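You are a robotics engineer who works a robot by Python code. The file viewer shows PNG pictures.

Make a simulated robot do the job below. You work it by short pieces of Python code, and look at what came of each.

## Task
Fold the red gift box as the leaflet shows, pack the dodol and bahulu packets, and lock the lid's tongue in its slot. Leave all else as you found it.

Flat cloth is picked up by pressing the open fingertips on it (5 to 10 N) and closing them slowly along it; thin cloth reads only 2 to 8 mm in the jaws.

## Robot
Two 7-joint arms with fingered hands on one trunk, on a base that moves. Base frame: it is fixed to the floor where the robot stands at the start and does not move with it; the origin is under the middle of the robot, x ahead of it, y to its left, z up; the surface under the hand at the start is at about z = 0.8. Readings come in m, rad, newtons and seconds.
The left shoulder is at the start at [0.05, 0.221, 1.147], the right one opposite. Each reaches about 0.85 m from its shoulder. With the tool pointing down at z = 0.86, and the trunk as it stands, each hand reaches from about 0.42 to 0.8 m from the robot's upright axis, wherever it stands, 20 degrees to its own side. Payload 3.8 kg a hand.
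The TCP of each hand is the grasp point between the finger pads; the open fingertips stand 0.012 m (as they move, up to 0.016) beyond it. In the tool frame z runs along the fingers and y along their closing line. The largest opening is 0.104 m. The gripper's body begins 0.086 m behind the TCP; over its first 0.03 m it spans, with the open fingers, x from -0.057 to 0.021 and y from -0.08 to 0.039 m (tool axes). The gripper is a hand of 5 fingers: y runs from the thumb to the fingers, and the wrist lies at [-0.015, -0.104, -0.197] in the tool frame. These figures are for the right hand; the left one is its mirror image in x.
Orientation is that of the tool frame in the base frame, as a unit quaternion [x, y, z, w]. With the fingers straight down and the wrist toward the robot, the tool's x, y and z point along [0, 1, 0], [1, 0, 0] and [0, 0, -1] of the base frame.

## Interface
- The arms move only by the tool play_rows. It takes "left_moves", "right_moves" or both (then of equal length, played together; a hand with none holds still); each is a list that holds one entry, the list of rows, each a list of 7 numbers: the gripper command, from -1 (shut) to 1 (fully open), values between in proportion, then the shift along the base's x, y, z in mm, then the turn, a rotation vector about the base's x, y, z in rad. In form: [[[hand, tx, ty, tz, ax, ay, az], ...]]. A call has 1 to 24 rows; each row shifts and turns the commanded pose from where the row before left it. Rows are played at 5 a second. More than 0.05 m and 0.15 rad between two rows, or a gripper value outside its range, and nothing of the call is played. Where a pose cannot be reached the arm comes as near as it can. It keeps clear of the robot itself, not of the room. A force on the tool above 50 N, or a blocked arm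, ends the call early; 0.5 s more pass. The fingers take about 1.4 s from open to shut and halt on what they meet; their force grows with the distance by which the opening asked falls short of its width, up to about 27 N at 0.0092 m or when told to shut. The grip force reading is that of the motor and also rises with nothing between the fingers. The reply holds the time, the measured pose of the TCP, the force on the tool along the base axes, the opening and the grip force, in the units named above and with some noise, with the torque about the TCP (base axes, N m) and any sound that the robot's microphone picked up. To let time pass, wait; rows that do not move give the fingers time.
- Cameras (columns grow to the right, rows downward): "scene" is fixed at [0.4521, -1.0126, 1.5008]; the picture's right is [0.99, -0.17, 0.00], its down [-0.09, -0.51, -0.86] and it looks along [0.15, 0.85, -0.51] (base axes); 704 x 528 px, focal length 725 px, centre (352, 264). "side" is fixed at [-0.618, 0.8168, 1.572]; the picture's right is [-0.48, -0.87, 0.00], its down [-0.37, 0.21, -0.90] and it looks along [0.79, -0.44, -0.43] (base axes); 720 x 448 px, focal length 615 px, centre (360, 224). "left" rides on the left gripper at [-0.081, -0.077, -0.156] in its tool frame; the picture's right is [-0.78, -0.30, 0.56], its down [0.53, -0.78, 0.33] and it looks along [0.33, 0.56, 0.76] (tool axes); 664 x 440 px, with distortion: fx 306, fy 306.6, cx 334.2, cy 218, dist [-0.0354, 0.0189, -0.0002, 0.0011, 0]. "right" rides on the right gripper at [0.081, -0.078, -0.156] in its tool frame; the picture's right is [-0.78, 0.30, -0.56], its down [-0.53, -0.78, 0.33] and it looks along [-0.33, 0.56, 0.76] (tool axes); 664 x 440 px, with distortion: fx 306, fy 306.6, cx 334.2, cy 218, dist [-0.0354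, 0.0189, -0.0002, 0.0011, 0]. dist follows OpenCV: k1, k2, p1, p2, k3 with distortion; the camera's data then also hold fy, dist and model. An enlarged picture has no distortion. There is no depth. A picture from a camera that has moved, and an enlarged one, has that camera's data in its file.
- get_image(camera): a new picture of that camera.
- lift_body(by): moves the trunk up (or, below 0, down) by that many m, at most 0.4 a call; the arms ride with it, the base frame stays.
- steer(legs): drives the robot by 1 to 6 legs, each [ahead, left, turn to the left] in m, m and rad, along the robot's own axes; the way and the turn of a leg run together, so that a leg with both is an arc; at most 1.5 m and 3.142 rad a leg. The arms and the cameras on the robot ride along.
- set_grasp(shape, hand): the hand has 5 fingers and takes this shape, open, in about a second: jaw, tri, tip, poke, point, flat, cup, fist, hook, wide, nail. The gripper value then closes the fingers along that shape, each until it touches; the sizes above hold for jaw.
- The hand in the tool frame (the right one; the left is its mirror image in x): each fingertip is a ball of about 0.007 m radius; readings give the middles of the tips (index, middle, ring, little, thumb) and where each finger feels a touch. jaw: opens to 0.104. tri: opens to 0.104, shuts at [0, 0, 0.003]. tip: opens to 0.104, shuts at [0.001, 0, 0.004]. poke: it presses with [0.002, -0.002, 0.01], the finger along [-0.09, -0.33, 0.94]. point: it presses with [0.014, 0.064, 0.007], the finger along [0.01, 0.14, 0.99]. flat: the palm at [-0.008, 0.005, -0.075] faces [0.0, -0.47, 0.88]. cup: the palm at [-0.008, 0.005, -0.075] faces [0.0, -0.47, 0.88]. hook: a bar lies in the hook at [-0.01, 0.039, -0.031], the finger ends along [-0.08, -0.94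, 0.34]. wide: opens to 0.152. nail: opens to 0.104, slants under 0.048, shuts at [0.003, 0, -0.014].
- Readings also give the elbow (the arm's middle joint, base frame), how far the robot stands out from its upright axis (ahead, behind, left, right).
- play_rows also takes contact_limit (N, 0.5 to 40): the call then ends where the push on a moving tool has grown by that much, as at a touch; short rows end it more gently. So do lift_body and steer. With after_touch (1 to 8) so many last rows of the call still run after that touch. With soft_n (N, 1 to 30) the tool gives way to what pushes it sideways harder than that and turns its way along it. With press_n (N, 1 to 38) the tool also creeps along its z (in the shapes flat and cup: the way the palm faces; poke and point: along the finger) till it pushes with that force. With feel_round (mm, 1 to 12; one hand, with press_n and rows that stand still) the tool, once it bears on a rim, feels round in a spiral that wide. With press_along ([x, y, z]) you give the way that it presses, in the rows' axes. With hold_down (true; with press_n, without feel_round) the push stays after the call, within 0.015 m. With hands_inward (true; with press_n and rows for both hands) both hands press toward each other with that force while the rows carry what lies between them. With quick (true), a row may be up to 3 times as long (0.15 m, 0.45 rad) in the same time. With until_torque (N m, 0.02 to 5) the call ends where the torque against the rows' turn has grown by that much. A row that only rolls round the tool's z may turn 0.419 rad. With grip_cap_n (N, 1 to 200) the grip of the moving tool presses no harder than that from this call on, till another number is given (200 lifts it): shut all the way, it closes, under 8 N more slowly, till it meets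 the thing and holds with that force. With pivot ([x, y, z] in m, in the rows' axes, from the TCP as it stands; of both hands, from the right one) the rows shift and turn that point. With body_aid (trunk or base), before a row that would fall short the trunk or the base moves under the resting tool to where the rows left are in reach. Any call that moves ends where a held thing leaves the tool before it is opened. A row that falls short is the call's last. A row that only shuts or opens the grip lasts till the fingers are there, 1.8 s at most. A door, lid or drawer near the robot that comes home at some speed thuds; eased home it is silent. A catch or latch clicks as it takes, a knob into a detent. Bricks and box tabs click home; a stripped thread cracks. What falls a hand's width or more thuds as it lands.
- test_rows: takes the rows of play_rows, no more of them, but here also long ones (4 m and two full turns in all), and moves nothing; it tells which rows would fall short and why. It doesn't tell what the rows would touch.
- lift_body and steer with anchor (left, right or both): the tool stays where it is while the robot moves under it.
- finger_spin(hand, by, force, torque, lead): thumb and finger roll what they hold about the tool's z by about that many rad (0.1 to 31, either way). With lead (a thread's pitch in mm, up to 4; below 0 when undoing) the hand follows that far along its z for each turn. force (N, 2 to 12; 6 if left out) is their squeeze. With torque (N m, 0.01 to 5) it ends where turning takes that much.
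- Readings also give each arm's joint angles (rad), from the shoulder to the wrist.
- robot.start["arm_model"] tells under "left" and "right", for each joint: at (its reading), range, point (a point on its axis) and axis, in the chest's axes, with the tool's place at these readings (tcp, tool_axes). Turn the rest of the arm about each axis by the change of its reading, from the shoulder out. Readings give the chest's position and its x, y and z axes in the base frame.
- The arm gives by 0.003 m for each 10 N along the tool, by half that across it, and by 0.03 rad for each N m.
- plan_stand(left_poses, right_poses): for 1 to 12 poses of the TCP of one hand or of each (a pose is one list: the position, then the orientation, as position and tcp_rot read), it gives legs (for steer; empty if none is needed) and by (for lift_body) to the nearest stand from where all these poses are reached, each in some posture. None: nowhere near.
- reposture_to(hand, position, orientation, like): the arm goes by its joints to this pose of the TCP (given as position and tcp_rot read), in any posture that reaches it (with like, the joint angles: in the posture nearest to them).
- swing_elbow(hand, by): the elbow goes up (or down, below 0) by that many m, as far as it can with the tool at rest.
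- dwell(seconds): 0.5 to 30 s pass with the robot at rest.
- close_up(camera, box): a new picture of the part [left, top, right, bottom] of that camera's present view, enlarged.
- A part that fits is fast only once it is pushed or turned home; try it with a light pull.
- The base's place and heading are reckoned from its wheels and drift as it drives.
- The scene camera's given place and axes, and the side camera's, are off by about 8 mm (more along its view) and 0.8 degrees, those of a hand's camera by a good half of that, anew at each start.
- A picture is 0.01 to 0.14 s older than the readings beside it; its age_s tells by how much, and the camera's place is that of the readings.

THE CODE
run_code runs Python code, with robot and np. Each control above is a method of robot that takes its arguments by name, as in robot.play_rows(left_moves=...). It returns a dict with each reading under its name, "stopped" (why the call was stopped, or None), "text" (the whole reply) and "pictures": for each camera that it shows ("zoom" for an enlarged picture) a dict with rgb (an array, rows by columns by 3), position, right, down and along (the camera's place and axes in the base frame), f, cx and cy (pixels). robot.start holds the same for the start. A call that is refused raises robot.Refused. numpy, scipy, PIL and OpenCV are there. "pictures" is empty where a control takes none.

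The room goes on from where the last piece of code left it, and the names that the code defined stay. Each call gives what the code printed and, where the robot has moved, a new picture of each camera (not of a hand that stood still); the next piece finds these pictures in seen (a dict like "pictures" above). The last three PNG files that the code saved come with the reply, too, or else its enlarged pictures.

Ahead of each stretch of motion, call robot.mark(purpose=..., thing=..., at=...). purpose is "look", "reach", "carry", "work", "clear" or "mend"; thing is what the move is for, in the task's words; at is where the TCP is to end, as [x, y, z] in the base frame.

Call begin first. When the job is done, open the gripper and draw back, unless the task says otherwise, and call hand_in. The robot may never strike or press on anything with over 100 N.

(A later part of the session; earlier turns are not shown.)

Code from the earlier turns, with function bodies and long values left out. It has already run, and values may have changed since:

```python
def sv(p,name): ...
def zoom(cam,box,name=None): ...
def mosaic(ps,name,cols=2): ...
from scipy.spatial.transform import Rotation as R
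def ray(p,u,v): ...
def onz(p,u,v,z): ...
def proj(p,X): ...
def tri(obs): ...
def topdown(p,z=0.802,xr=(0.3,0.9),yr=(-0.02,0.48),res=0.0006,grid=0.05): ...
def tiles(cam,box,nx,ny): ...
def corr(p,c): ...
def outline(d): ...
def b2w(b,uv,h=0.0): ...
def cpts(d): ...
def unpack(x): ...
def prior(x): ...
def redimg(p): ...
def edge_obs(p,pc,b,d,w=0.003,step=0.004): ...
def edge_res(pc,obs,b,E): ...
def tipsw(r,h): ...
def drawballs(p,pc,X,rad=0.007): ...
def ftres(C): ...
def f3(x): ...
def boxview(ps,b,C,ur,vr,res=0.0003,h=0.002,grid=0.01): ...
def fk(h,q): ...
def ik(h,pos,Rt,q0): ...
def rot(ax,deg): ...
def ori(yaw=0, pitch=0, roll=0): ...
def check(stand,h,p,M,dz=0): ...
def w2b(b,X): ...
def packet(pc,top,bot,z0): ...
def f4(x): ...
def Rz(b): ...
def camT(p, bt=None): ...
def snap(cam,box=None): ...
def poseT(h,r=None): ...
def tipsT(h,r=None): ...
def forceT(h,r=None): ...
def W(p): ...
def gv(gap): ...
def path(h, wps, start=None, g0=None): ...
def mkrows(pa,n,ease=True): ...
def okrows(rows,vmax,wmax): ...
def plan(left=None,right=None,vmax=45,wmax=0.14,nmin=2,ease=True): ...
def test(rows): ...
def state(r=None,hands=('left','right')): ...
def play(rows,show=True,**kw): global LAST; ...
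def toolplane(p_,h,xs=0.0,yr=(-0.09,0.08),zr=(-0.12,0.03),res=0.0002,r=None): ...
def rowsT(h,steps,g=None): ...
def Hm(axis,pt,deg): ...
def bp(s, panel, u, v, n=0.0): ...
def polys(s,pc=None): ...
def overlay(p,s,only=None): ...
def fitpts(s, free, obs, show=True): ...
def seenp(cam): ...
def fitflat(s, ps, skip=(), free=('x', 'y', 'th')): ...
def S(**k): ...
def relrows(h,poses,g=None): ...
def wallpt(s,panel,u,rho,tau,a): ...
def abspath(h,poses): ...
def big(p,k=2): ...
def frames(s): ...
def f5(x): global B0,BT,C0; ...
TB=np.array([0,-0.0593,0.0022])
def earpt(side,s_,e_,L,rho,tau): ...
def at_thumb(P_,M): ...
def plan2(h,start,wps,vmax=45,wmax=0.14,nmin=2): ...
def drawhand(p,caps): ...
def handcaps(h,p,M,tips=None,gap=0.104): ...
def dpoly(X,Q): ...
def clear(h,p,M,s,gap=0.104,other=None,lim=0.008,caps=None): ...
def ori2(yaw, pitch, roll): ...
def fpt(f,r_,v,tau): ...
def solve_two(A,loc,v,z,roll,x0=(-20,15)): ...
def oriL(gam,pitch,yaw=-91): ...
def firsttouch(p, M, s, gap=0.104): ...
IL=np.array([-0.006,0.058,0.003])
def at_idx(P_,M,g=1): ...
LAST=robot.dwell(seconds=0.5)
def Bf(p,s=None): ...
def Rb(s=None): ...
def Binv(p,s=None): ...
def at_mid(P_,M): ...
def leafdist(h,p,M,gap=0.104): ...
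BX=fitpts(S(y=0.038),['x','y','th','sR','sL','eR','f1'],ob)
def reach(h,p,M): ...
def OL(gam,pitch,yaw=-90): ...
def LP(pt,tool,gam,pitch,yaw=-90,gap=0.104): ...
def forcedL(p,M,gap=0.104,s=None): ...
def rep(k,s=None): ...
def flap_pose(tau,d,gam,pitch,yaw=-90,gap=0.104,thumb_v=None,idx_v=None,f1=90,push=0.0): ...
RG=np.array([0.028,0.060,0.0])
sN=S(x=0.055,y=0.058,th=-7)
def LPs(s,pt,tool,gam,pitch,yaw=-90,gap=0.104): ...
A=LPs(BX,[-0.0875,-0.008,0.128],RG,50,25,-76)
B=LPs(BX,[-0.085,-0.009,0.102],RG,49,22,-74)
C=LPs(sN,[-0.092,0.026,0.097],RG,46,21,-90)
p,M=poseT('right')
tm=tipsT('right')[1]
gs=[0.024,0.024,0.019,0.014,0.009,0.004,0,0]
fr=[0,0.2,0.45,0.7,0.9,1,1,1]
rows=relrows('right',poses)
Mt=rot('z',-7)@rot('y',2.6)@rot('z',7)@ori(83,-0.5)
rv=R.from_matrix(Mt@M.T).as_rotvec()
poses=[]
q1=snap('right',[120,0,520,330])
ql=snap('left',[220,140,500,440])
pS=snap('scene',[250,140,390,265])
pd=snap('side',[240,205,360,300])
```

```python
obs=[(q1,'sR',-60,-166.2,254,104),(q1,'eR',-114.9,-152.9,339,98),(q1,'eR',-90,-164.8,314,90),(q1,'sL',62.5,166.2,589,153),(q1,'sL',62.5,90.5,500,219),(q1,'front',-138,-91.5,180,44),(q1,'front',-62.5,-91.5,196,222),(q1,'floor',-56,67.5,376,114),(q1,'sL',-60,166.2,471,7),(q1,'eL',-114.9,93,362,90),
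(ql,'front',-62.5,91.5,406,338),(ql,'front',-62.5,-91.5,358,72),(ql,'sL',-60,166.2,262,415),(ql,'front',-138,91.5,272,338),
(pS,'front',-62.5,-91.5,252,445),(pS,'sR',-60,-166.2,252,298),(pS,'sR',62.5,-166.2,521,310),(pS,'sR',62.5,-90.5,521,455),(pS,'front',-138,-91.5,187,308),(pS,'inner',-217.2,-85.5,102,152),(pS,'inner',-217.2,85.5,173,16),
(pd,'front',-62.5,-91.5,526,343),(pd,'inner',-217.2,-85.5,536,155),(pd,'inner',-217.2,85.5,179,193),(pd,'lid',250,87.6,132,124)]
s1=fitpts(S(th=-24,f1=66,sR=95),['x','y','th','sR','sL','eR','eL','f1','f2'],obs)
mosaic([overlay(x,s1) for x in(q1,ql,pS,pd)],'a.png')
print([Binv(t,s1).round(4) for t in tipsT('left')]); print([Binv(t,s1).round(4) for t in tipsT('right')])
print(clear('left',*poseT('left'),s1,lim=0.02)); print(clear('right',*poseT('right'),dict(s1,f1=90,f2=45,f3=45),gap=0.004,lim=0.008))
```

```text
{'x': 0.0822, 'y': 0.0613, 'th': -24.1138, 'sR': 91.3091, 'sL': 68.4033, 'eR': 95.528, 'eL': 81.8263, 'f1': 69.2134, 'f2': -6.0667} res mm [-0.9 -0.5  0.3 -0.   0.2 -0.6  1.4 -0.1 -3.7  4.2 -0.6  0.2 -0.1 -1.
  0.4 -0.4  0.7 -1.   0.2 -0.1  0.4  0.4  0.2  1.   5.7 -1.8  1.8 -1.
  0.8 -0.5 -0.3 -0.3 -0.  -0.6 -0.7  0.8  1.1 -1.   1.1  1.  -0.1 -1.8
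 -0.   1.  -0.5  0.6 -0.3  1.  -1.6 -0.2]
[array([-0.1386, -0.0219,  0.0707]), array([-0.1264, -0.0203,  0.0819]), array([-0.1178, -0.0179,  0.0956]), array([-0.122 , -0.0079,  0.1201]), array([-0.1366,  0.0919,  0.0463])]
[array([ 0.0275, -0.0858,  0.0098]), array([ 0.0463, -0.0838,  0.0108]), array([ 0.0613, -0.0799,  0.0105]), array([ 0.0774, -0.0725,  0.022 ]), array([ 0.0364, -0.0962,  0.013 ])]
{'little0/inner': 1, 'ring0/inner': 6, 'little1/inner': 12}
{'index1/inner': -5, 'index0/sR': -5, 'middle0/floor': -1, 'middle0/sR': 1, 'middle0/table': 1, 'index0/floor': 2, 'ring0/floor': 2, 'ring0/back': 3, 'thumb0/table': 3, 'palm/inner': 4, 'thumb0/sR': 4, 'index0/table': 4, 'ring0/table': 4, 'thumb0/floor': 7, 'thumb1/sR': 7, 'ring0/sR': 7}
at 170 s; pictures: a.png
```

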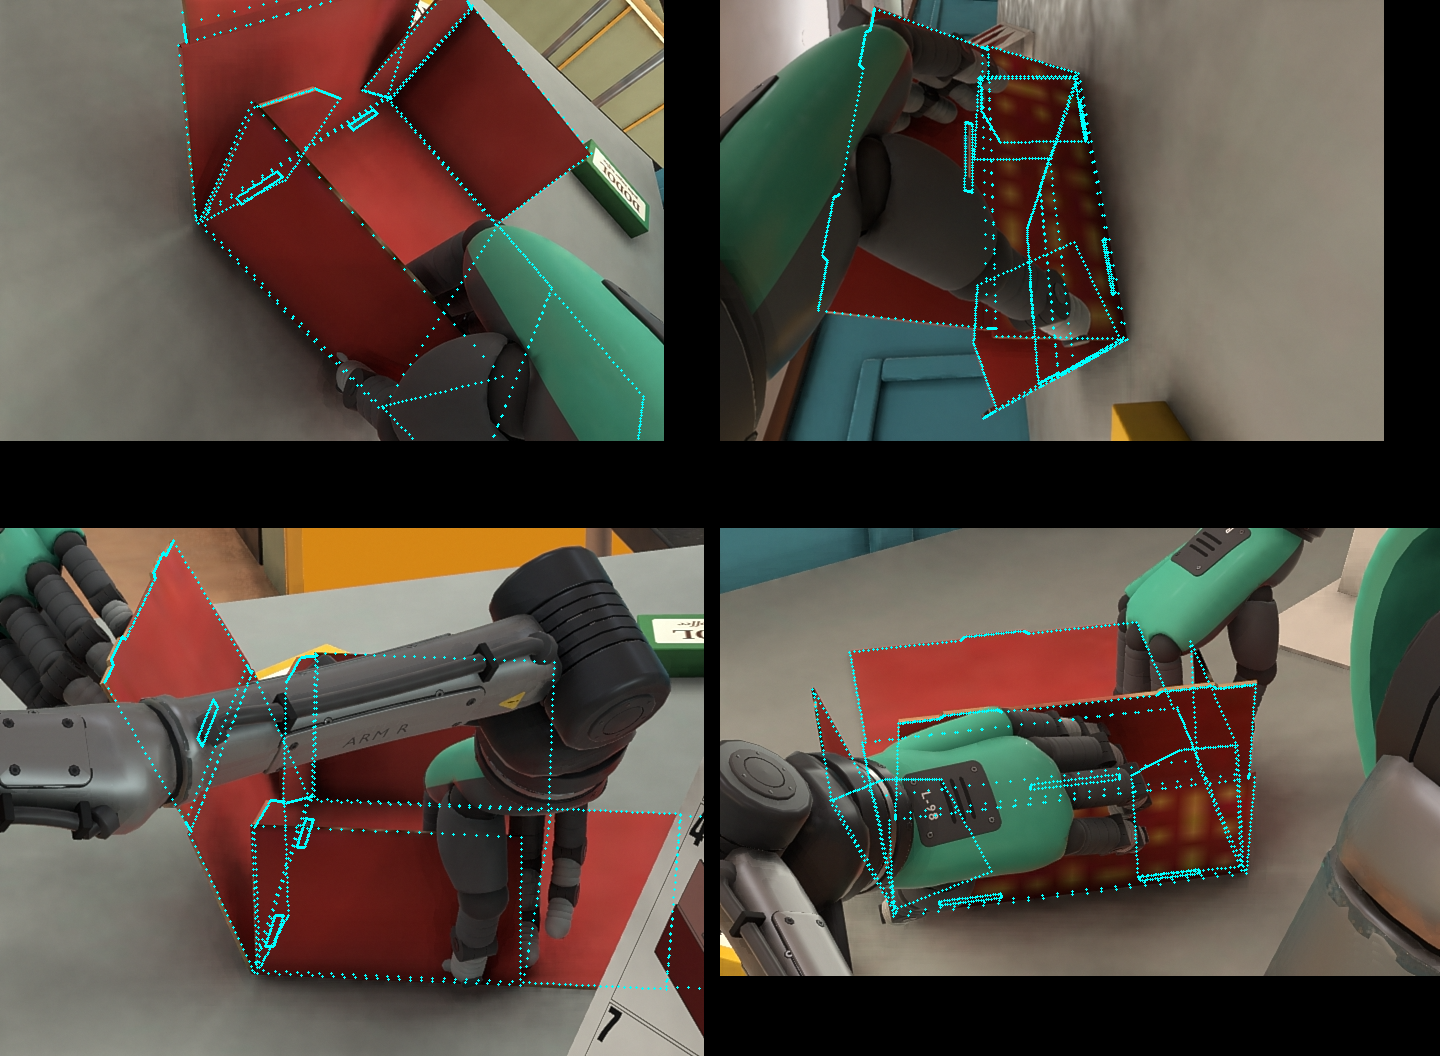

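```python
BX.update(s1); BX['f2']=-3; BX['f3']=-3
def rep(k,s=None):
    p,M,g=k; gap=(g+1)/2*0.104
    s=s or S(f1=90,eL=90,eR=90)
    tp=lambda t:(Binv(p+M@(np.array(t)-[0,np.sign(t[1])*(0.104-gap)/2,0]))*1000).round(0)
    ft=firsttouch(p,M,s,gap); s2=dict(s); s2.update(f2=ft[0]/2,f3=ft[0]/2); fl=forcedL(p,M,gap,s2)
    if fl: s2['sL']=fl[0]
    print('th',tp(TB),'idx',tp(IL),'ring',tp([0.028,0.06,0]),'tau',ft,'sL',fl and (int(fl[0]),fl[1]),clear('left',p,M,s2,gap,other=handcaps('right',*poseT('right'),gap=0.004),lim=0.003),'|',reach('left',p,M)[:150].split('\n')[0])
for yaw in(-88,-80):
    sched=[(25,2,50,26),(45,10,38,26),(65,18,20,23),(85,26,3,20),(100,30,0,19),(112,32,0,18)]
    for t,d,g,pi in sched: rep(flap_pose(t,d,g,pi,yaw=yaw,thumb_v=0.0995))
    print()
```

```text
th [-33. 100.  61.] idx [-72.  -8.  89.] ring [-53.  -8. 117.] tau (24, 'ring0') sL (89, 'thumb0') {'ring0/inner': -1, 'middle0/inner': 0, 'thumb0/sL': 0, 'thumb1/sL': 1, 'thumb1/eL': 3} | every row is in reach
th [-28. 100.  59.] idx [-61.  -7.  95.] ring [-36.  -7. 119.] tau (42, 'middle0') sL (89, 'thumb0') {'middle0/inner': -2, 'ring0/inner': -1, 'thumb0/sL': 0, 'thumb1/sL': 1, 'index0/inner': 2} | every row is in reach
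th [-30. 100.  56.] idx [-47.  -9.  97.] ring [-17.  -9. 112.] tau (63, 'middle0') sL (89, 'thumb0') {'middle0/inner': -1, 'thumb1/sL': 0, 'thumb0/sL': 0, 'index0/inner': 1, 'ring0/inner': 1} | every row is in reach
th [-30.  99.  52.] idx [-34. -11.  91.] ring [ -0. -11.  96.] tau (84, 'middle0') sL (89, 'thumb1') {'middle0/inner': -1, 'thumb1/sL': -1, 'thumb0/sL': -1, 'index0/inner': 1, 'ring0/inner': 2} | left hand would fall short: row 1 (row 1: the arm is stretched; short by 0.016 m and 0.122 rad; the last pose is in reach with the trunk moved by -0.2
th [-26.  99.  44.] idx [-28. -12.  82.] ring [  6. -12.  85.] tau (99, 'index0') sL (90, 'thumb1') {'index0/inner': -1, 'thumb1/sL': 0, 'thumb0/sL': 0, 'middle0/inner': 1} | left hand would fall short: row 1 (row 1: the arm is stretched; short by 0.022 m and 0.157 rad; the last pose is in reach with the trunk moved by -0.2
th [-24.  99.  38.] idx [-26. -12.  74.] ring [  8. -12.  77.] tau (111, 'index0') sL (90, 'thumb1') {'index0/inner': -1, 'thumb1/sL': -1, 'thumb0/sL': 0} | left hand would fall short: row 1 (row 1: the arm is stretched; short by 0.023 m and 0.157 rad; the last pose is in reach with the trunk moved by -0.2

th [-48. 100.  61.] idx [-72. -12.  89.] ring [-53.  -9. 117.] tau (24, 'ring0') sL (89, 'thumb0') {'thumb0/front': -1, 'ring0/inner': -1, 'thumb0/sL': -1, 'thumb0/eL': -1, 'thumb1/front': 0, 'middle0/inner': 0, 'thumb1/sL': 0, 'thumb1/eL': 0, 'thumb1/strip': 3, 'thumb0/strip': 3} | every row is in reach
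th [-43. 100.  59.] idx [-61. -11.  95.] ring [-36.  -7. 119.] tau (42, 'middle0') sL (89, 'thumb0') {'middle0/inner': -2, 'thumb1/sL': -1, 'thumb0/sL': -1, 'thumb1/front': 0, 'ring0/inner': 0, 'thumb1/eL': 0, 'thumb0/eL': 0, 'thumb0/front': 1, 'index0/inner': 2, 'thumb1/strip': 3, 'thumb1/inner': 3} | every row is in reach
th [-46.  99.  56.] idx [-47. -11.  97.] ring [-17.  -6. 112.] tau (63, 'middle0') sL (89, 'thumb1') {'middle0/inner': -1, 'thumb1/sL': -1, 'thumb0/sL': -1, 'index0/inner': 1, 'ring0/inner': 1, 'thumb1/eL': 2, 'thumb0/eL': 2, 'thumb1/front': 3, 'thumb1/inner': 3} | every row is in reach
th [-45. 100.  52.] idx [-34. -11.  91.] ring [-1. -6. 96.] tau (84, 'middle0') sL (89, 'thumb1') {'middle0/inner': -1, 'thumb1/sL': -1, 'thumb0/sL': -1, 'index0/inner': 1, 'ring0/inner': 2, 'thumb1/inner': 3} | left hand would fall short: row 1 (row 1: the arm is stretched; short by 0.004 m and 0.035 rad; the last pose is in reach with the trunk moved by -0.1
th [-41.  99.  44.] idx [-28. -11.  82.] ring [ 6. -6. 85.] tau (99, 'index0') sL (90, 'thumb1') {'index0/inner': -1, 'thumb1/sL': 0, 'thumb0/sL': 0, 'middle0/inner': 1, 'thumb1/inner': 3} | left hand would fall short: row 1 (row 1: the arm is stretched; short by 0.011 m and 0.07 rad; the last pose is in reach with the trunk moved by -0.15
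th [-39. 100.  38.] idx [-26. -12.  74.] ring [ 8. -7. 77.] tau (111, 'index0') sL (91, 'thumb1') {'index0/inner': -1, 'thumb1/sL': 0, 'thumb0/sL': 1, 'thumb1/inner': 2} | left hand would fall short: row 1 (row 1: the arm is stretched; short by 0.011 m and 0.087 rad; the last pose is in reach with the trunk moved by -0.1
at 170 s; pictures: scene, side
```

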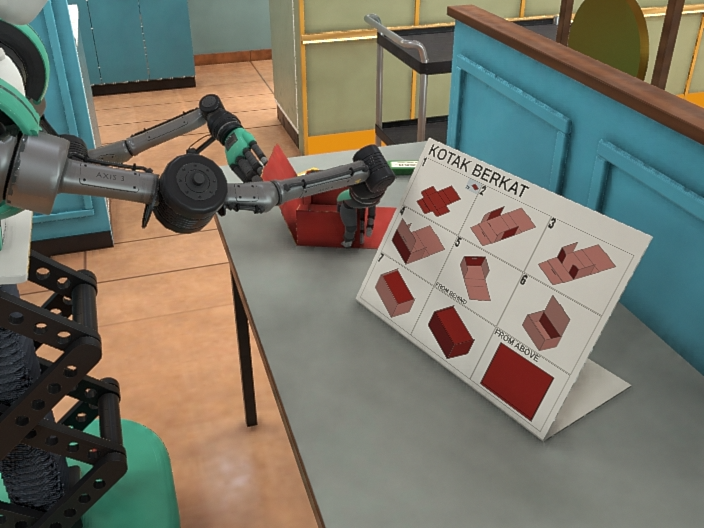

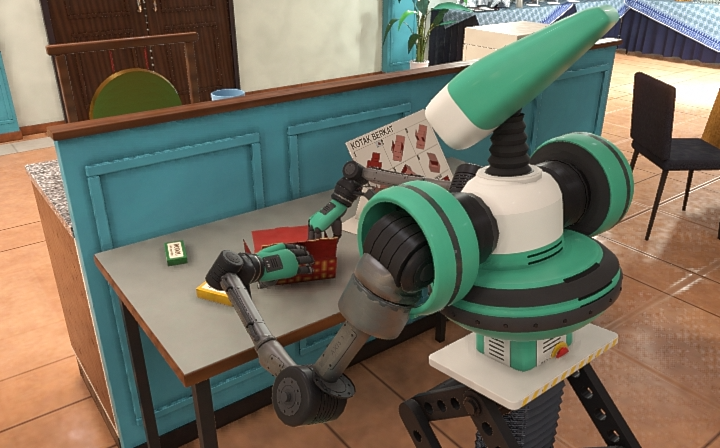

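```python
def ring_pose(u,z,tv,gam,pitch,yaw):
    M=OL(gam,pitch,yaw); v=tv+(Rb().T@M@(RG-TB))[1]; return (Bf([u,v,z])-M@RG,M,1)
W1=ring_pose(-0.092,0.098,0.122,48,22,-80); W2=ring_pose(-0.070,0.104,0.133,50,24,-85); W3=flap_pose(20,0,50,26,yaw=-86,thumb_v=0.132)
for k,f1 in((W1,80),(W2,90),(W3,90)):
    print(Binv(k[0]+k[1]@TB).round(3),Binv(k[0]+k[1]@[0.043,0.057,-0.019]).round(3),clear('left',*k[:2],S(f1=f1,eL=f1+2),lim=0.012))
rep(W3)
sched=[(24,2,50,26,-86),(45,12,38,26,-83),(65,24,24,23,-80),(85,33,14,20,-77),(100,36,12,19,-75),(110,38,12,18,-74)]
for t,d,g,pi,yw in sched: rep(flap_pose(t,d,g,pi,yaw=yw,thumb_v=0.0995))
rows=plan(left=[W1,W2,W3],vmax=18,wmax=0.1); test(rows)
```

```text
[-0.095  0.122  0.046] [-0.096  0.02   0.12 ] {'little0/inner': 0, 'ring0/inner': 2}
[-0.059  0.133  0.05 ] [-0.074  0.034  0.126] {'ring0/inner': -3, 'little0/inner': -1, 'middle0/inner': 7, 'middle0/strip': 9, 'middle0/front': 12, 'thumb0/sL': 12, 'thumb0/eL': 12}
[-0.041  0.132  0.059] [-0.061  0.035  0.137] {'ring0/inner': -7, 'little0/inner': -7, 'middle0/inner': -7, 'little1/inner': 0, 'index0/inner': 6, 'ring1/inner': 6, 'thumb0/sL': 6, 'index0/strip': 7, 'thumb1/sL': 7, 'thumb1/eL': 7, 'thumb0/eL': 7, 'index0/front': 10, 'middle0/strip': 11}
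th [-41. 132.  59.] idx [-76.  24.  87.] ring [-57.  24. 115.] tau (18, 'ring0') sL (63, 'thumb0') {'ring0/inner': -1, 'thumb0/sL': 0, 'middle0/inner': 1, 'thumb1/sL': 1, 'thumb1/eL': 2, 'thumb0/eL': 2} | every row is in reach
th [-38.  99.  61.] idx [-73.  -9.  89.] ring [-54.  -8. 117.] tau (21, 'ring0') sL (89, 'thumb0') {'ring0/inner': -2, 'middle0/inner': 0, 'thumb0/sL': 0, 'thumb1/sL': 1, 'thumb1/eL': 1, 'thumb1/front': 2, 'thumb0/eL': 2} | every row is in reach
th [-36.  99.  60.] idx [-59. -10.  97.] ring [-35.  -7. 120.] tau (45, 'middle0') sL (89, 'thumb0') {'middle0/inner': 0, 'thumb1/sL': 0, 'thumb0/sL': 0, 'ring0/inner': 2, 'index0/inner': 3} | every row is in reach
th [-37. 100.  60.] idx [-42. -11.  98.] ring [-12.  -7. 115.] tau (63, 'middle0') sL (89, 'thumb0') {'middle0/inner': -2, 'thumb1/sL': -1, 'thumb0/sL': -1, 'index0/inner': 0, 'ring0/inner': 2, 'thumb1/inner': 3} | every row is in reach
th [-37.  99.  53.] idx [-27. -12.  90.] ring [  5.  -5. 102.] tau (84, 'index0') sL (90, 'thumb1') {'index0/inner': -1, 'thumb1/sL': -1, 'thumb0/sL': 0, 'middle0/inner': 1, 'thumb1/inner': 2} | every row is in reach
th [-38. 100.  45.] idx [-22. -11.  81.] ring [10. -4. 91.] tau (99, 'index0') sL (91, 'thumb1') {'index0/inner': -1, 'thumb1/sL': -1, 'thumb0/sL': 0, 'thumb1/inner': 1} | every row is in reach
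th [-38.  99.  40.] idx [-20. -12.  73.] ring [11. -4. 84.] tau (108, 'index0') sL (92, 'thumb1') {'index0/inner': -1, 'thumb1/inner': -1, 'thumb1/sL': -1, 'thumb0/sL': 1} | every row is in reach
8 rows: every row is in reach
left fingertips at the last pose, as now bent (base frame): [[0.58, 0.337, 0.89], [0.592, 0.332, 0.902], [0.599, 0.332, 0.917], [0.6, 0.343, 0.939], [0.643, 0.431, 0.861]]
at 170 s; pictures: scene, side
```

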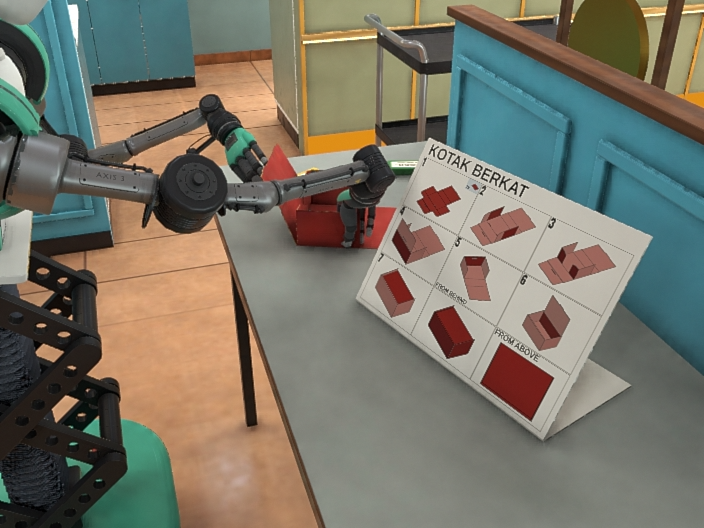

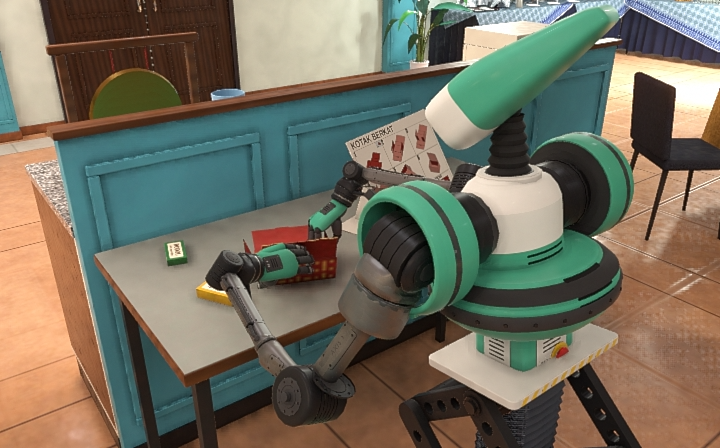

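```python
robot.mark(purpose='work',thing='front wall of the gift box',at=W(W3[0]))
play(rows,contact_limit=5)
def look4(s=None,name='a.png',bx=([100,0,540,330],[180,100,500,440],[250,135,400,265],[240,200,360,300])):
    global q1,ql,pS,pd
    q1=snap('right',bx[0]); ql=snap('left',bx[1]); pS=snap('scene',bx[2]); pd=snap('side',bx[3])
    mosaic([q1,ql,pS,pd],name)
    if s: mosaic([overlay(x,s) for x in(q1,ql,pS,pd)],'b.png')
look4(S(f1=90,f2=9,f3=9,eL=90))
```

```text
t 174.5 stopped None
  left tcp [0.058  0.1585 0.0771] y [-0.62 -0.73  0.28] z [ 0.49 -0.65 -0.58] F [-1.   1.   0.1] gap 0.1007 grip 0.0 q [0.899, 0.353, -0.159, 0.932, 1.646, -1.667, -2.412]
     index [0.0196 0.1161 0.0877] thumb [0.0962 0.1991 0.0594]
  right tcp [ 0.079  -0.0382  0.0122] y [ 0.12  0.99 -0.01] z [-0.05 -0.   -1.  ] F [0.8 0.4 9.6] gap 0.0057 grip 19.8 q [1.293, 0.091, -0.846, 0.541, 1.4, -1.316, -1.213]
     index [ 0.0743 -0.0283  0.0095] thumb [ 0.0773 -0.0418  0.0109]
   ['left_touch: [-, -, [0.0299, 0.0585, 0.0052], -, -]', 'right_still pressing with: 9', 'right_touch: [[0.0075, 0.0059, 0.0046], [-0.0084, -0.0001, 0.0001], -, -, [0.0003, 0.0011, 0.0013]]', "left joints allow a turn about the tool's z of: [0.873, -2.793]"]
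at 175 s; pictures: scene, left, side, a.png, b.png
```

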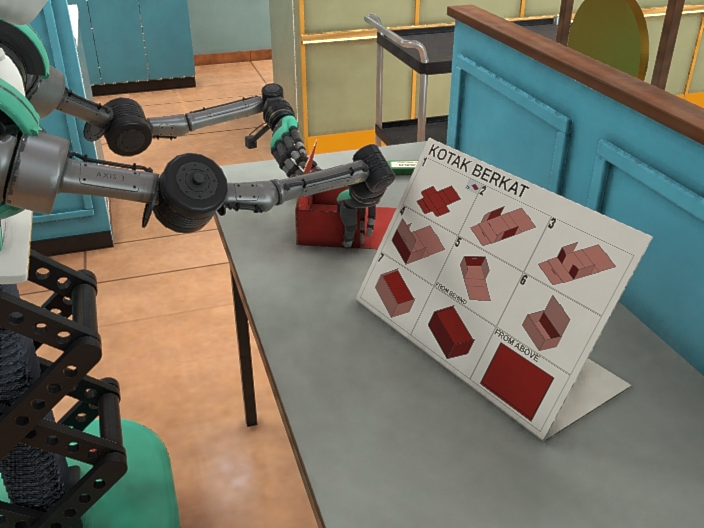

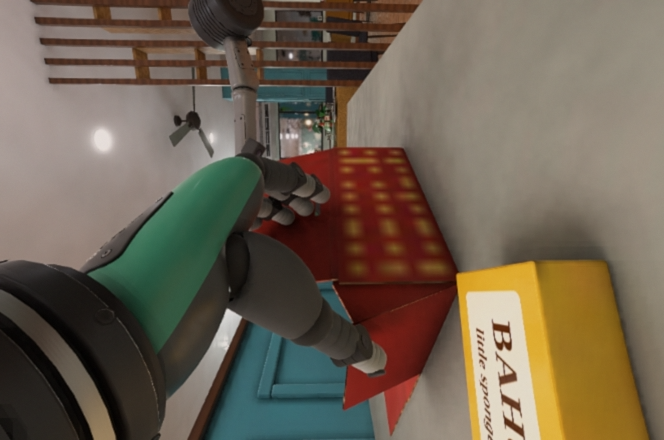

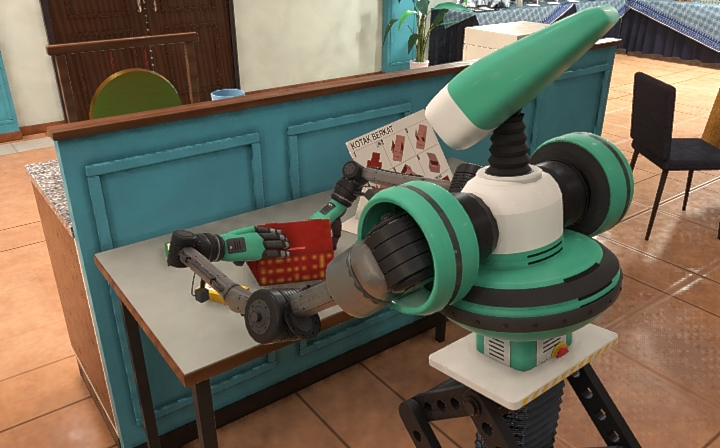

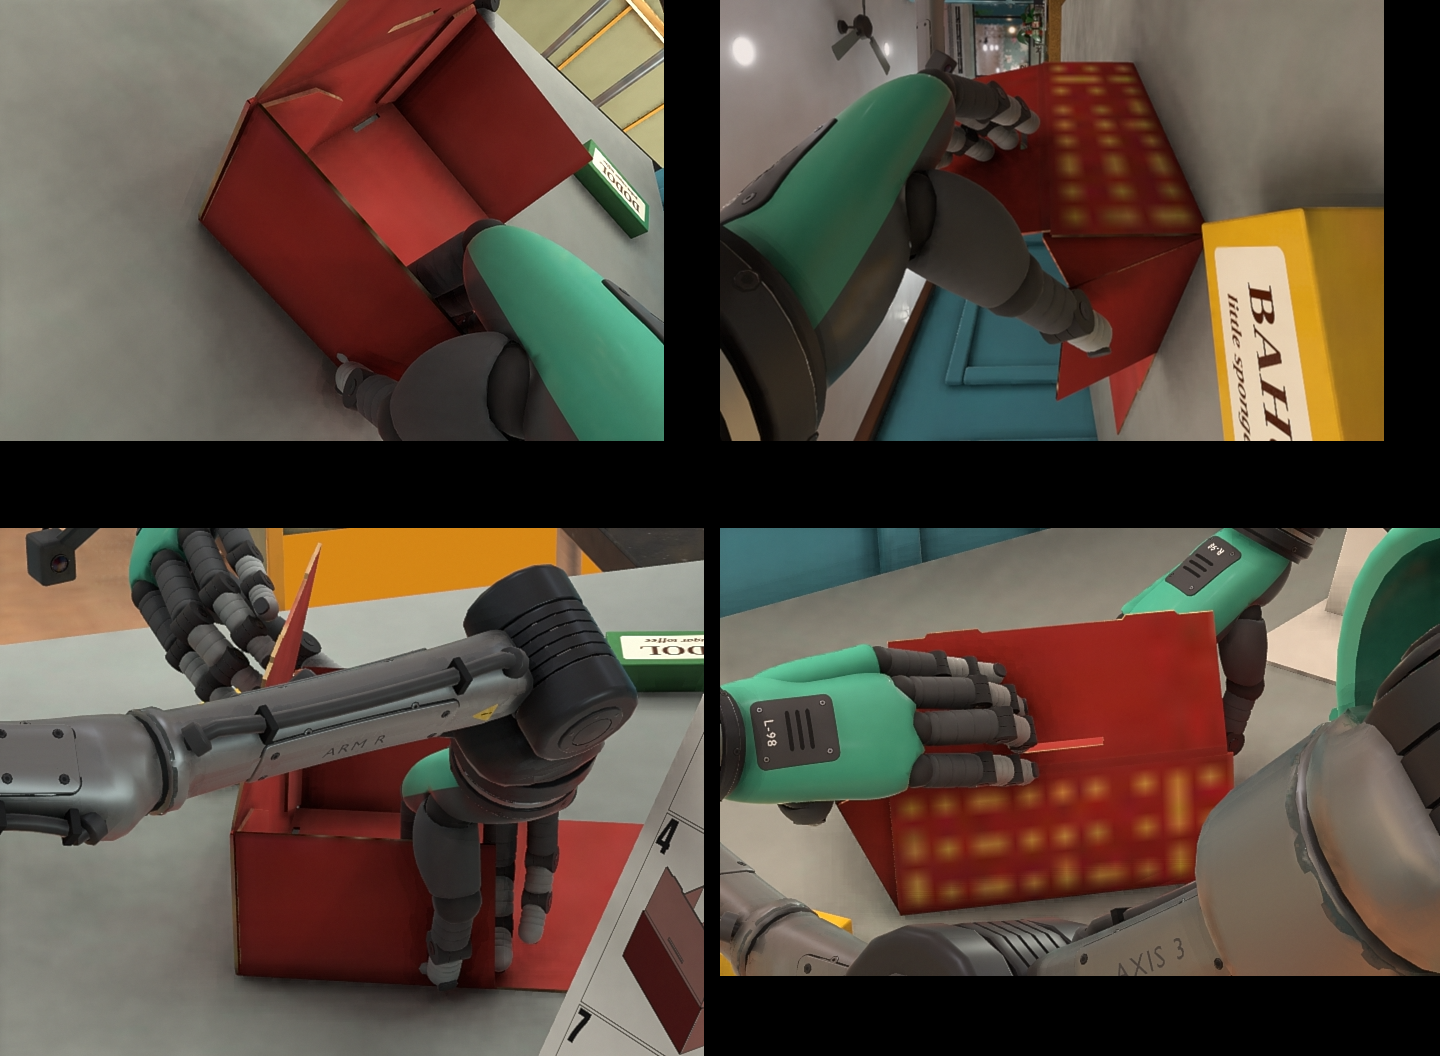

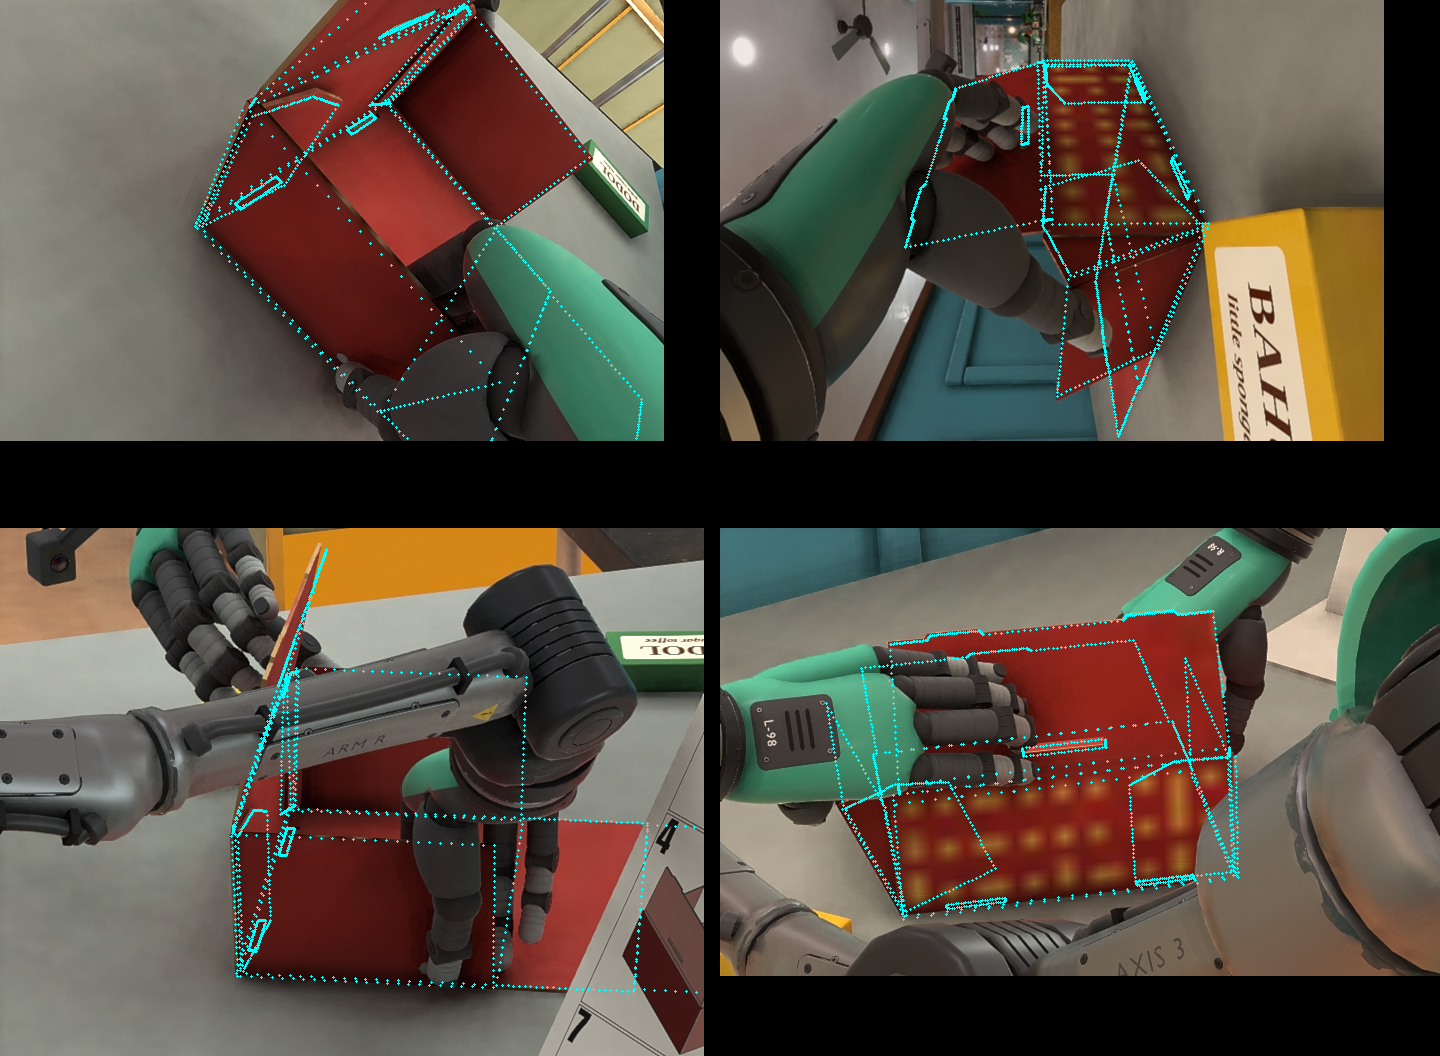

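```python
obs=[(q1,'sL',62.5,166.2,592,157),(q1,'sL',62.5,90.5,504,222),(q1,'front',-138,-91.5,247,102),(q1,'front',-62.5,-91.5,199,220),(q1,'floor',-56,67.5,380,117),(q1,'sL',-60,166.2,475,10),(q1,'eR',-114.9,-152.9,342,99),
(ql,'front',-62.5,-91.5,413,62),(ql,'front',-138,-91.5,328,62),(ql,'sL',-60,166.2,352,283),(ql,'sL',62.5,166.2,336,399),(ql,'front',-138,91.5,332,236),(ql,'lid',250,87.6,399,434),
(pS,'front',-62.5,-91.5,237,446),(pS,'sR',62.5,-166.2,494,315),(pS,'sR',62.5,-90.5,495,461),(pS,'inner',-217.2,85.5,320,15),
(pd,'front',-62.5,91.5,181,387),(pd,'inner',-217.2,-85.5,493,86),(pd,'inner',-217.2,85.5,168,114)]
s1=fitpts(S(f1=90,f2=7,f3=7,eL=90),['x','y','th','sR','sL','eR','f1','f3'],obs); BX.update(s1)
sched=[(22,2,50,26,-86),(45,12,38,26,-83)]
K=[flap_pose(t,d,g,pi,yaw=yw,thumb_v=0.0985,f1=90.5) for t,d,g,pi,yw in sched]
for k in K: rep(k)
rows=plan(left=K[:1],vmax=8)
robot.mark(purpose='work',thing='left side wall of the gift box',at=W(K[0][0]))
play(rows,contact_limit=4)
look4(S(f1=90.5,f2=10,f3=10,eL=90,sL=90))
```

```text
{'x': 0.0836, 'y': 0.0632, 'th': -24.8079, 'sR': 91.3175, 'sL': 68.9235, 'eR': 94.234, 'f1': 90.4984, 'f3': 5.7092} res mm [-0.5  1.1 -6.5  5.1  0.6  1.6  0.   0.8 -0.9  0.7 -0.8  1.5 -0.8  0.7
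 -0.2 -0.5 -3.8 -0.4 -2.1  1.5  0.2 -0.3  0.2 -1.8 -1.4  1.8  0.1 -0.6
 -0.4  0.2 -1.5 -1.5 -0.3  0.4 -2.3  1.6 -1.8 -0.4 -1.7  1.4]
th [-38.  98.  61.] idx [-73. -10.  89.] ring [-54.  -9. 117.] tau (21, 'ring0') sL (90, 'thumb0') {'ring0/inner': -2, 'middle0/inner': 0, 'thumb0/sL': 0, 'thumb1/front': 1, 'thumb1/sL': 1, 'thumb1/eL': 1, 'thumb0/eL': 2, 'thumb0/front': 3} | every row is in reach
th [-35.  99.  60.] idx [-58. -11.  96.] ring [-34.  -8. 120.] tau (45, 'middle0') sL (90, 'thumb0') {'middle0/inner': -1, 'thumb1/sL': 0, 'thumb0/sL': 0, 'ring0/inner': 1, 'index0/inner': 2, 'thumb1/inner': 3} | every row is in reach
t 176.5 stopped None
  left tcp [0.0526 0.1276 0.0807] y [-0.63 -0.72  0.28] z [ 0.49 -0.66 -0.58] F [-0.5  2.4  1. ] gap 0.1009 grip 0.0 q [0.859, 0.318, -0.169, 1.021, 1.635, -1.63, -2.367]
     index [0.0136 0.0858 0.0912] thumb [0.0915 0.1701 0.0624]
  right tcp [ 0.0787 -0.0384  0.0123] y [ 0.12  0.99 -0.01] z [-0.05 -0.   -1.  ] F [ 0.5 -0.2  8.8] gap 0.0048 grip 20.0 q [1.295, 0.091, -0.846, 0.541, 1.4, -1.316, -1.213]
     index [ 0.0741 -0.0286  0.0096] thumb [ 0.077  -0.0421  0.011 ]
   ['left_touch: [-, [0.0152, 0.0609, 0.0107], [0.0287, 0.0581, 0.0056], -, [-0.002, -0.0453, -0.0185]]', 'right_still pressing with: 9', 'right_touch: [[0.0074, 0.0065, 0.0053], [-0.0088, -0.0004, 0.0011], -, -, [0.0002, 0.0012, 0.0012]]', "left joints allow a turn about the tool's z of: [1.047, -2.443]"]
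at 176 s; pictures: scene, left, side, a.png, b.png
```

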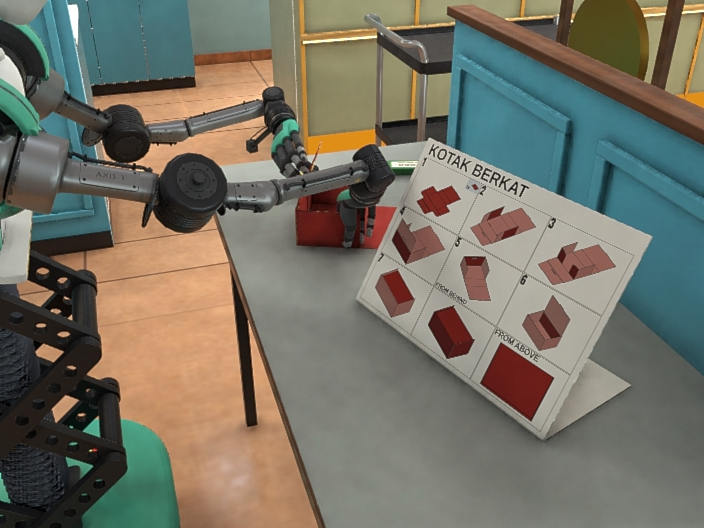

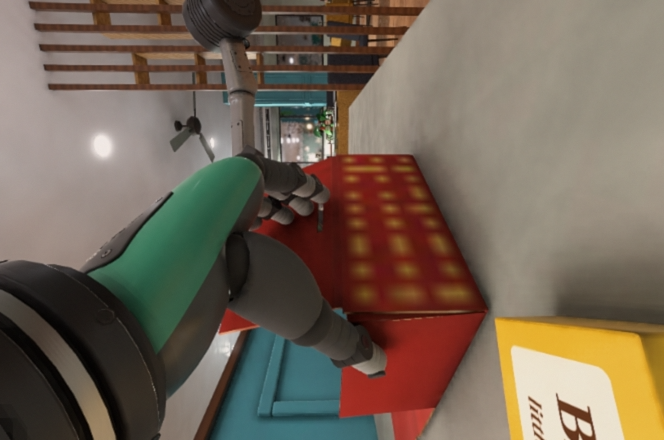

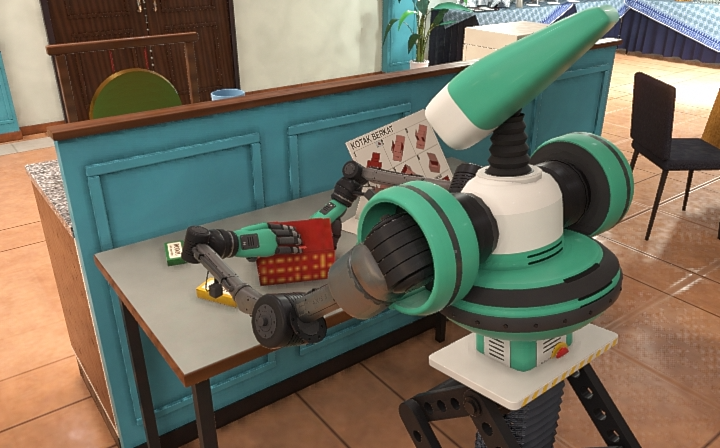

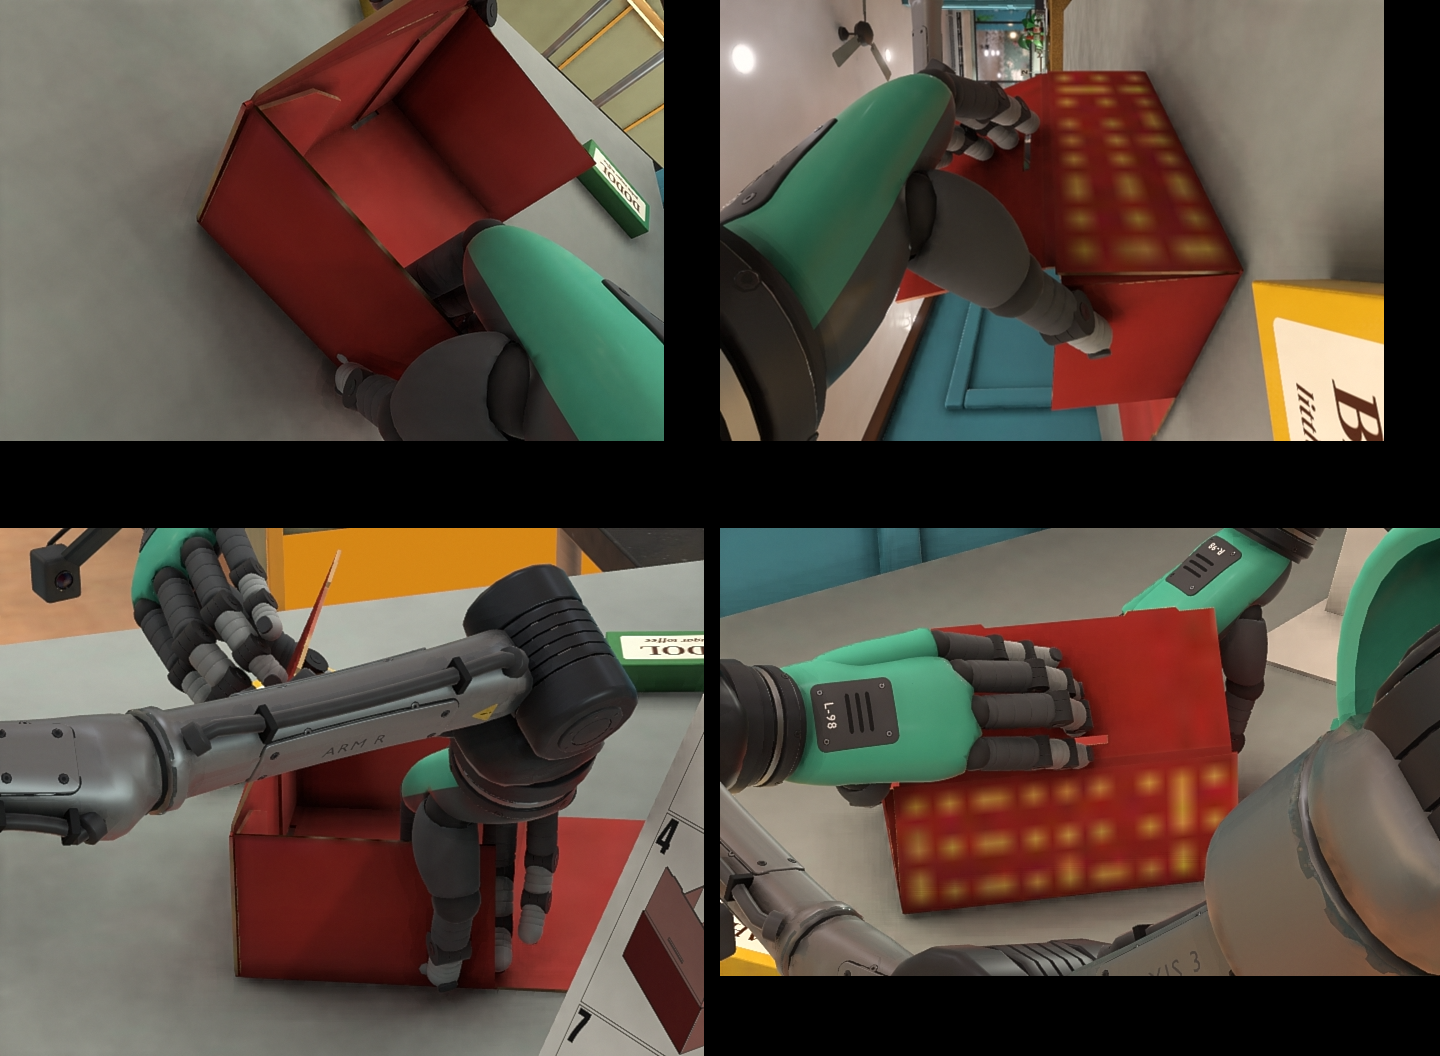

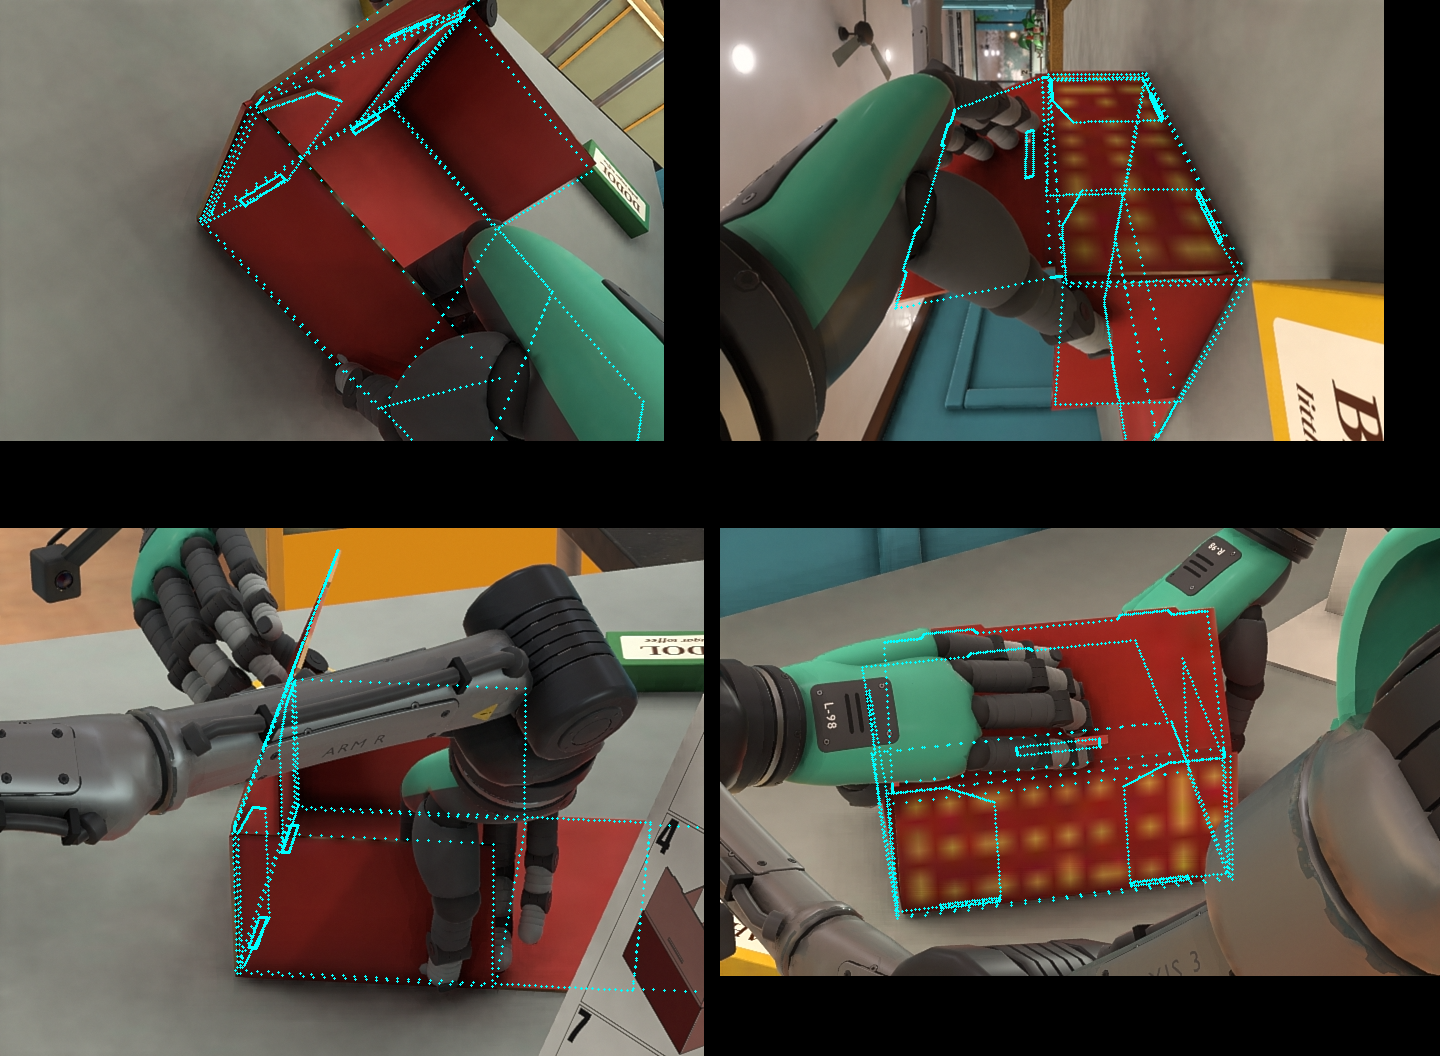

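```python
za=snap('left',[300,270,510,430]); zb=snap('side',[248,248,290,292])
mosaic([za,zb],'a.png'); print([Binv(t).round(4) for t in tipsT('left')])
```

```text
[array([-0.073 , -0.0088,  0.0912]), array([-0.0617, -0.0101,  0.1033]), array([-0.0534, -0.009 ,  0.1186]), array([-0.0565,  0.0027,  0.1412]), array([-0.0378,  0.1004,  0.0624])]
at 176 s; pictures: a.png
```

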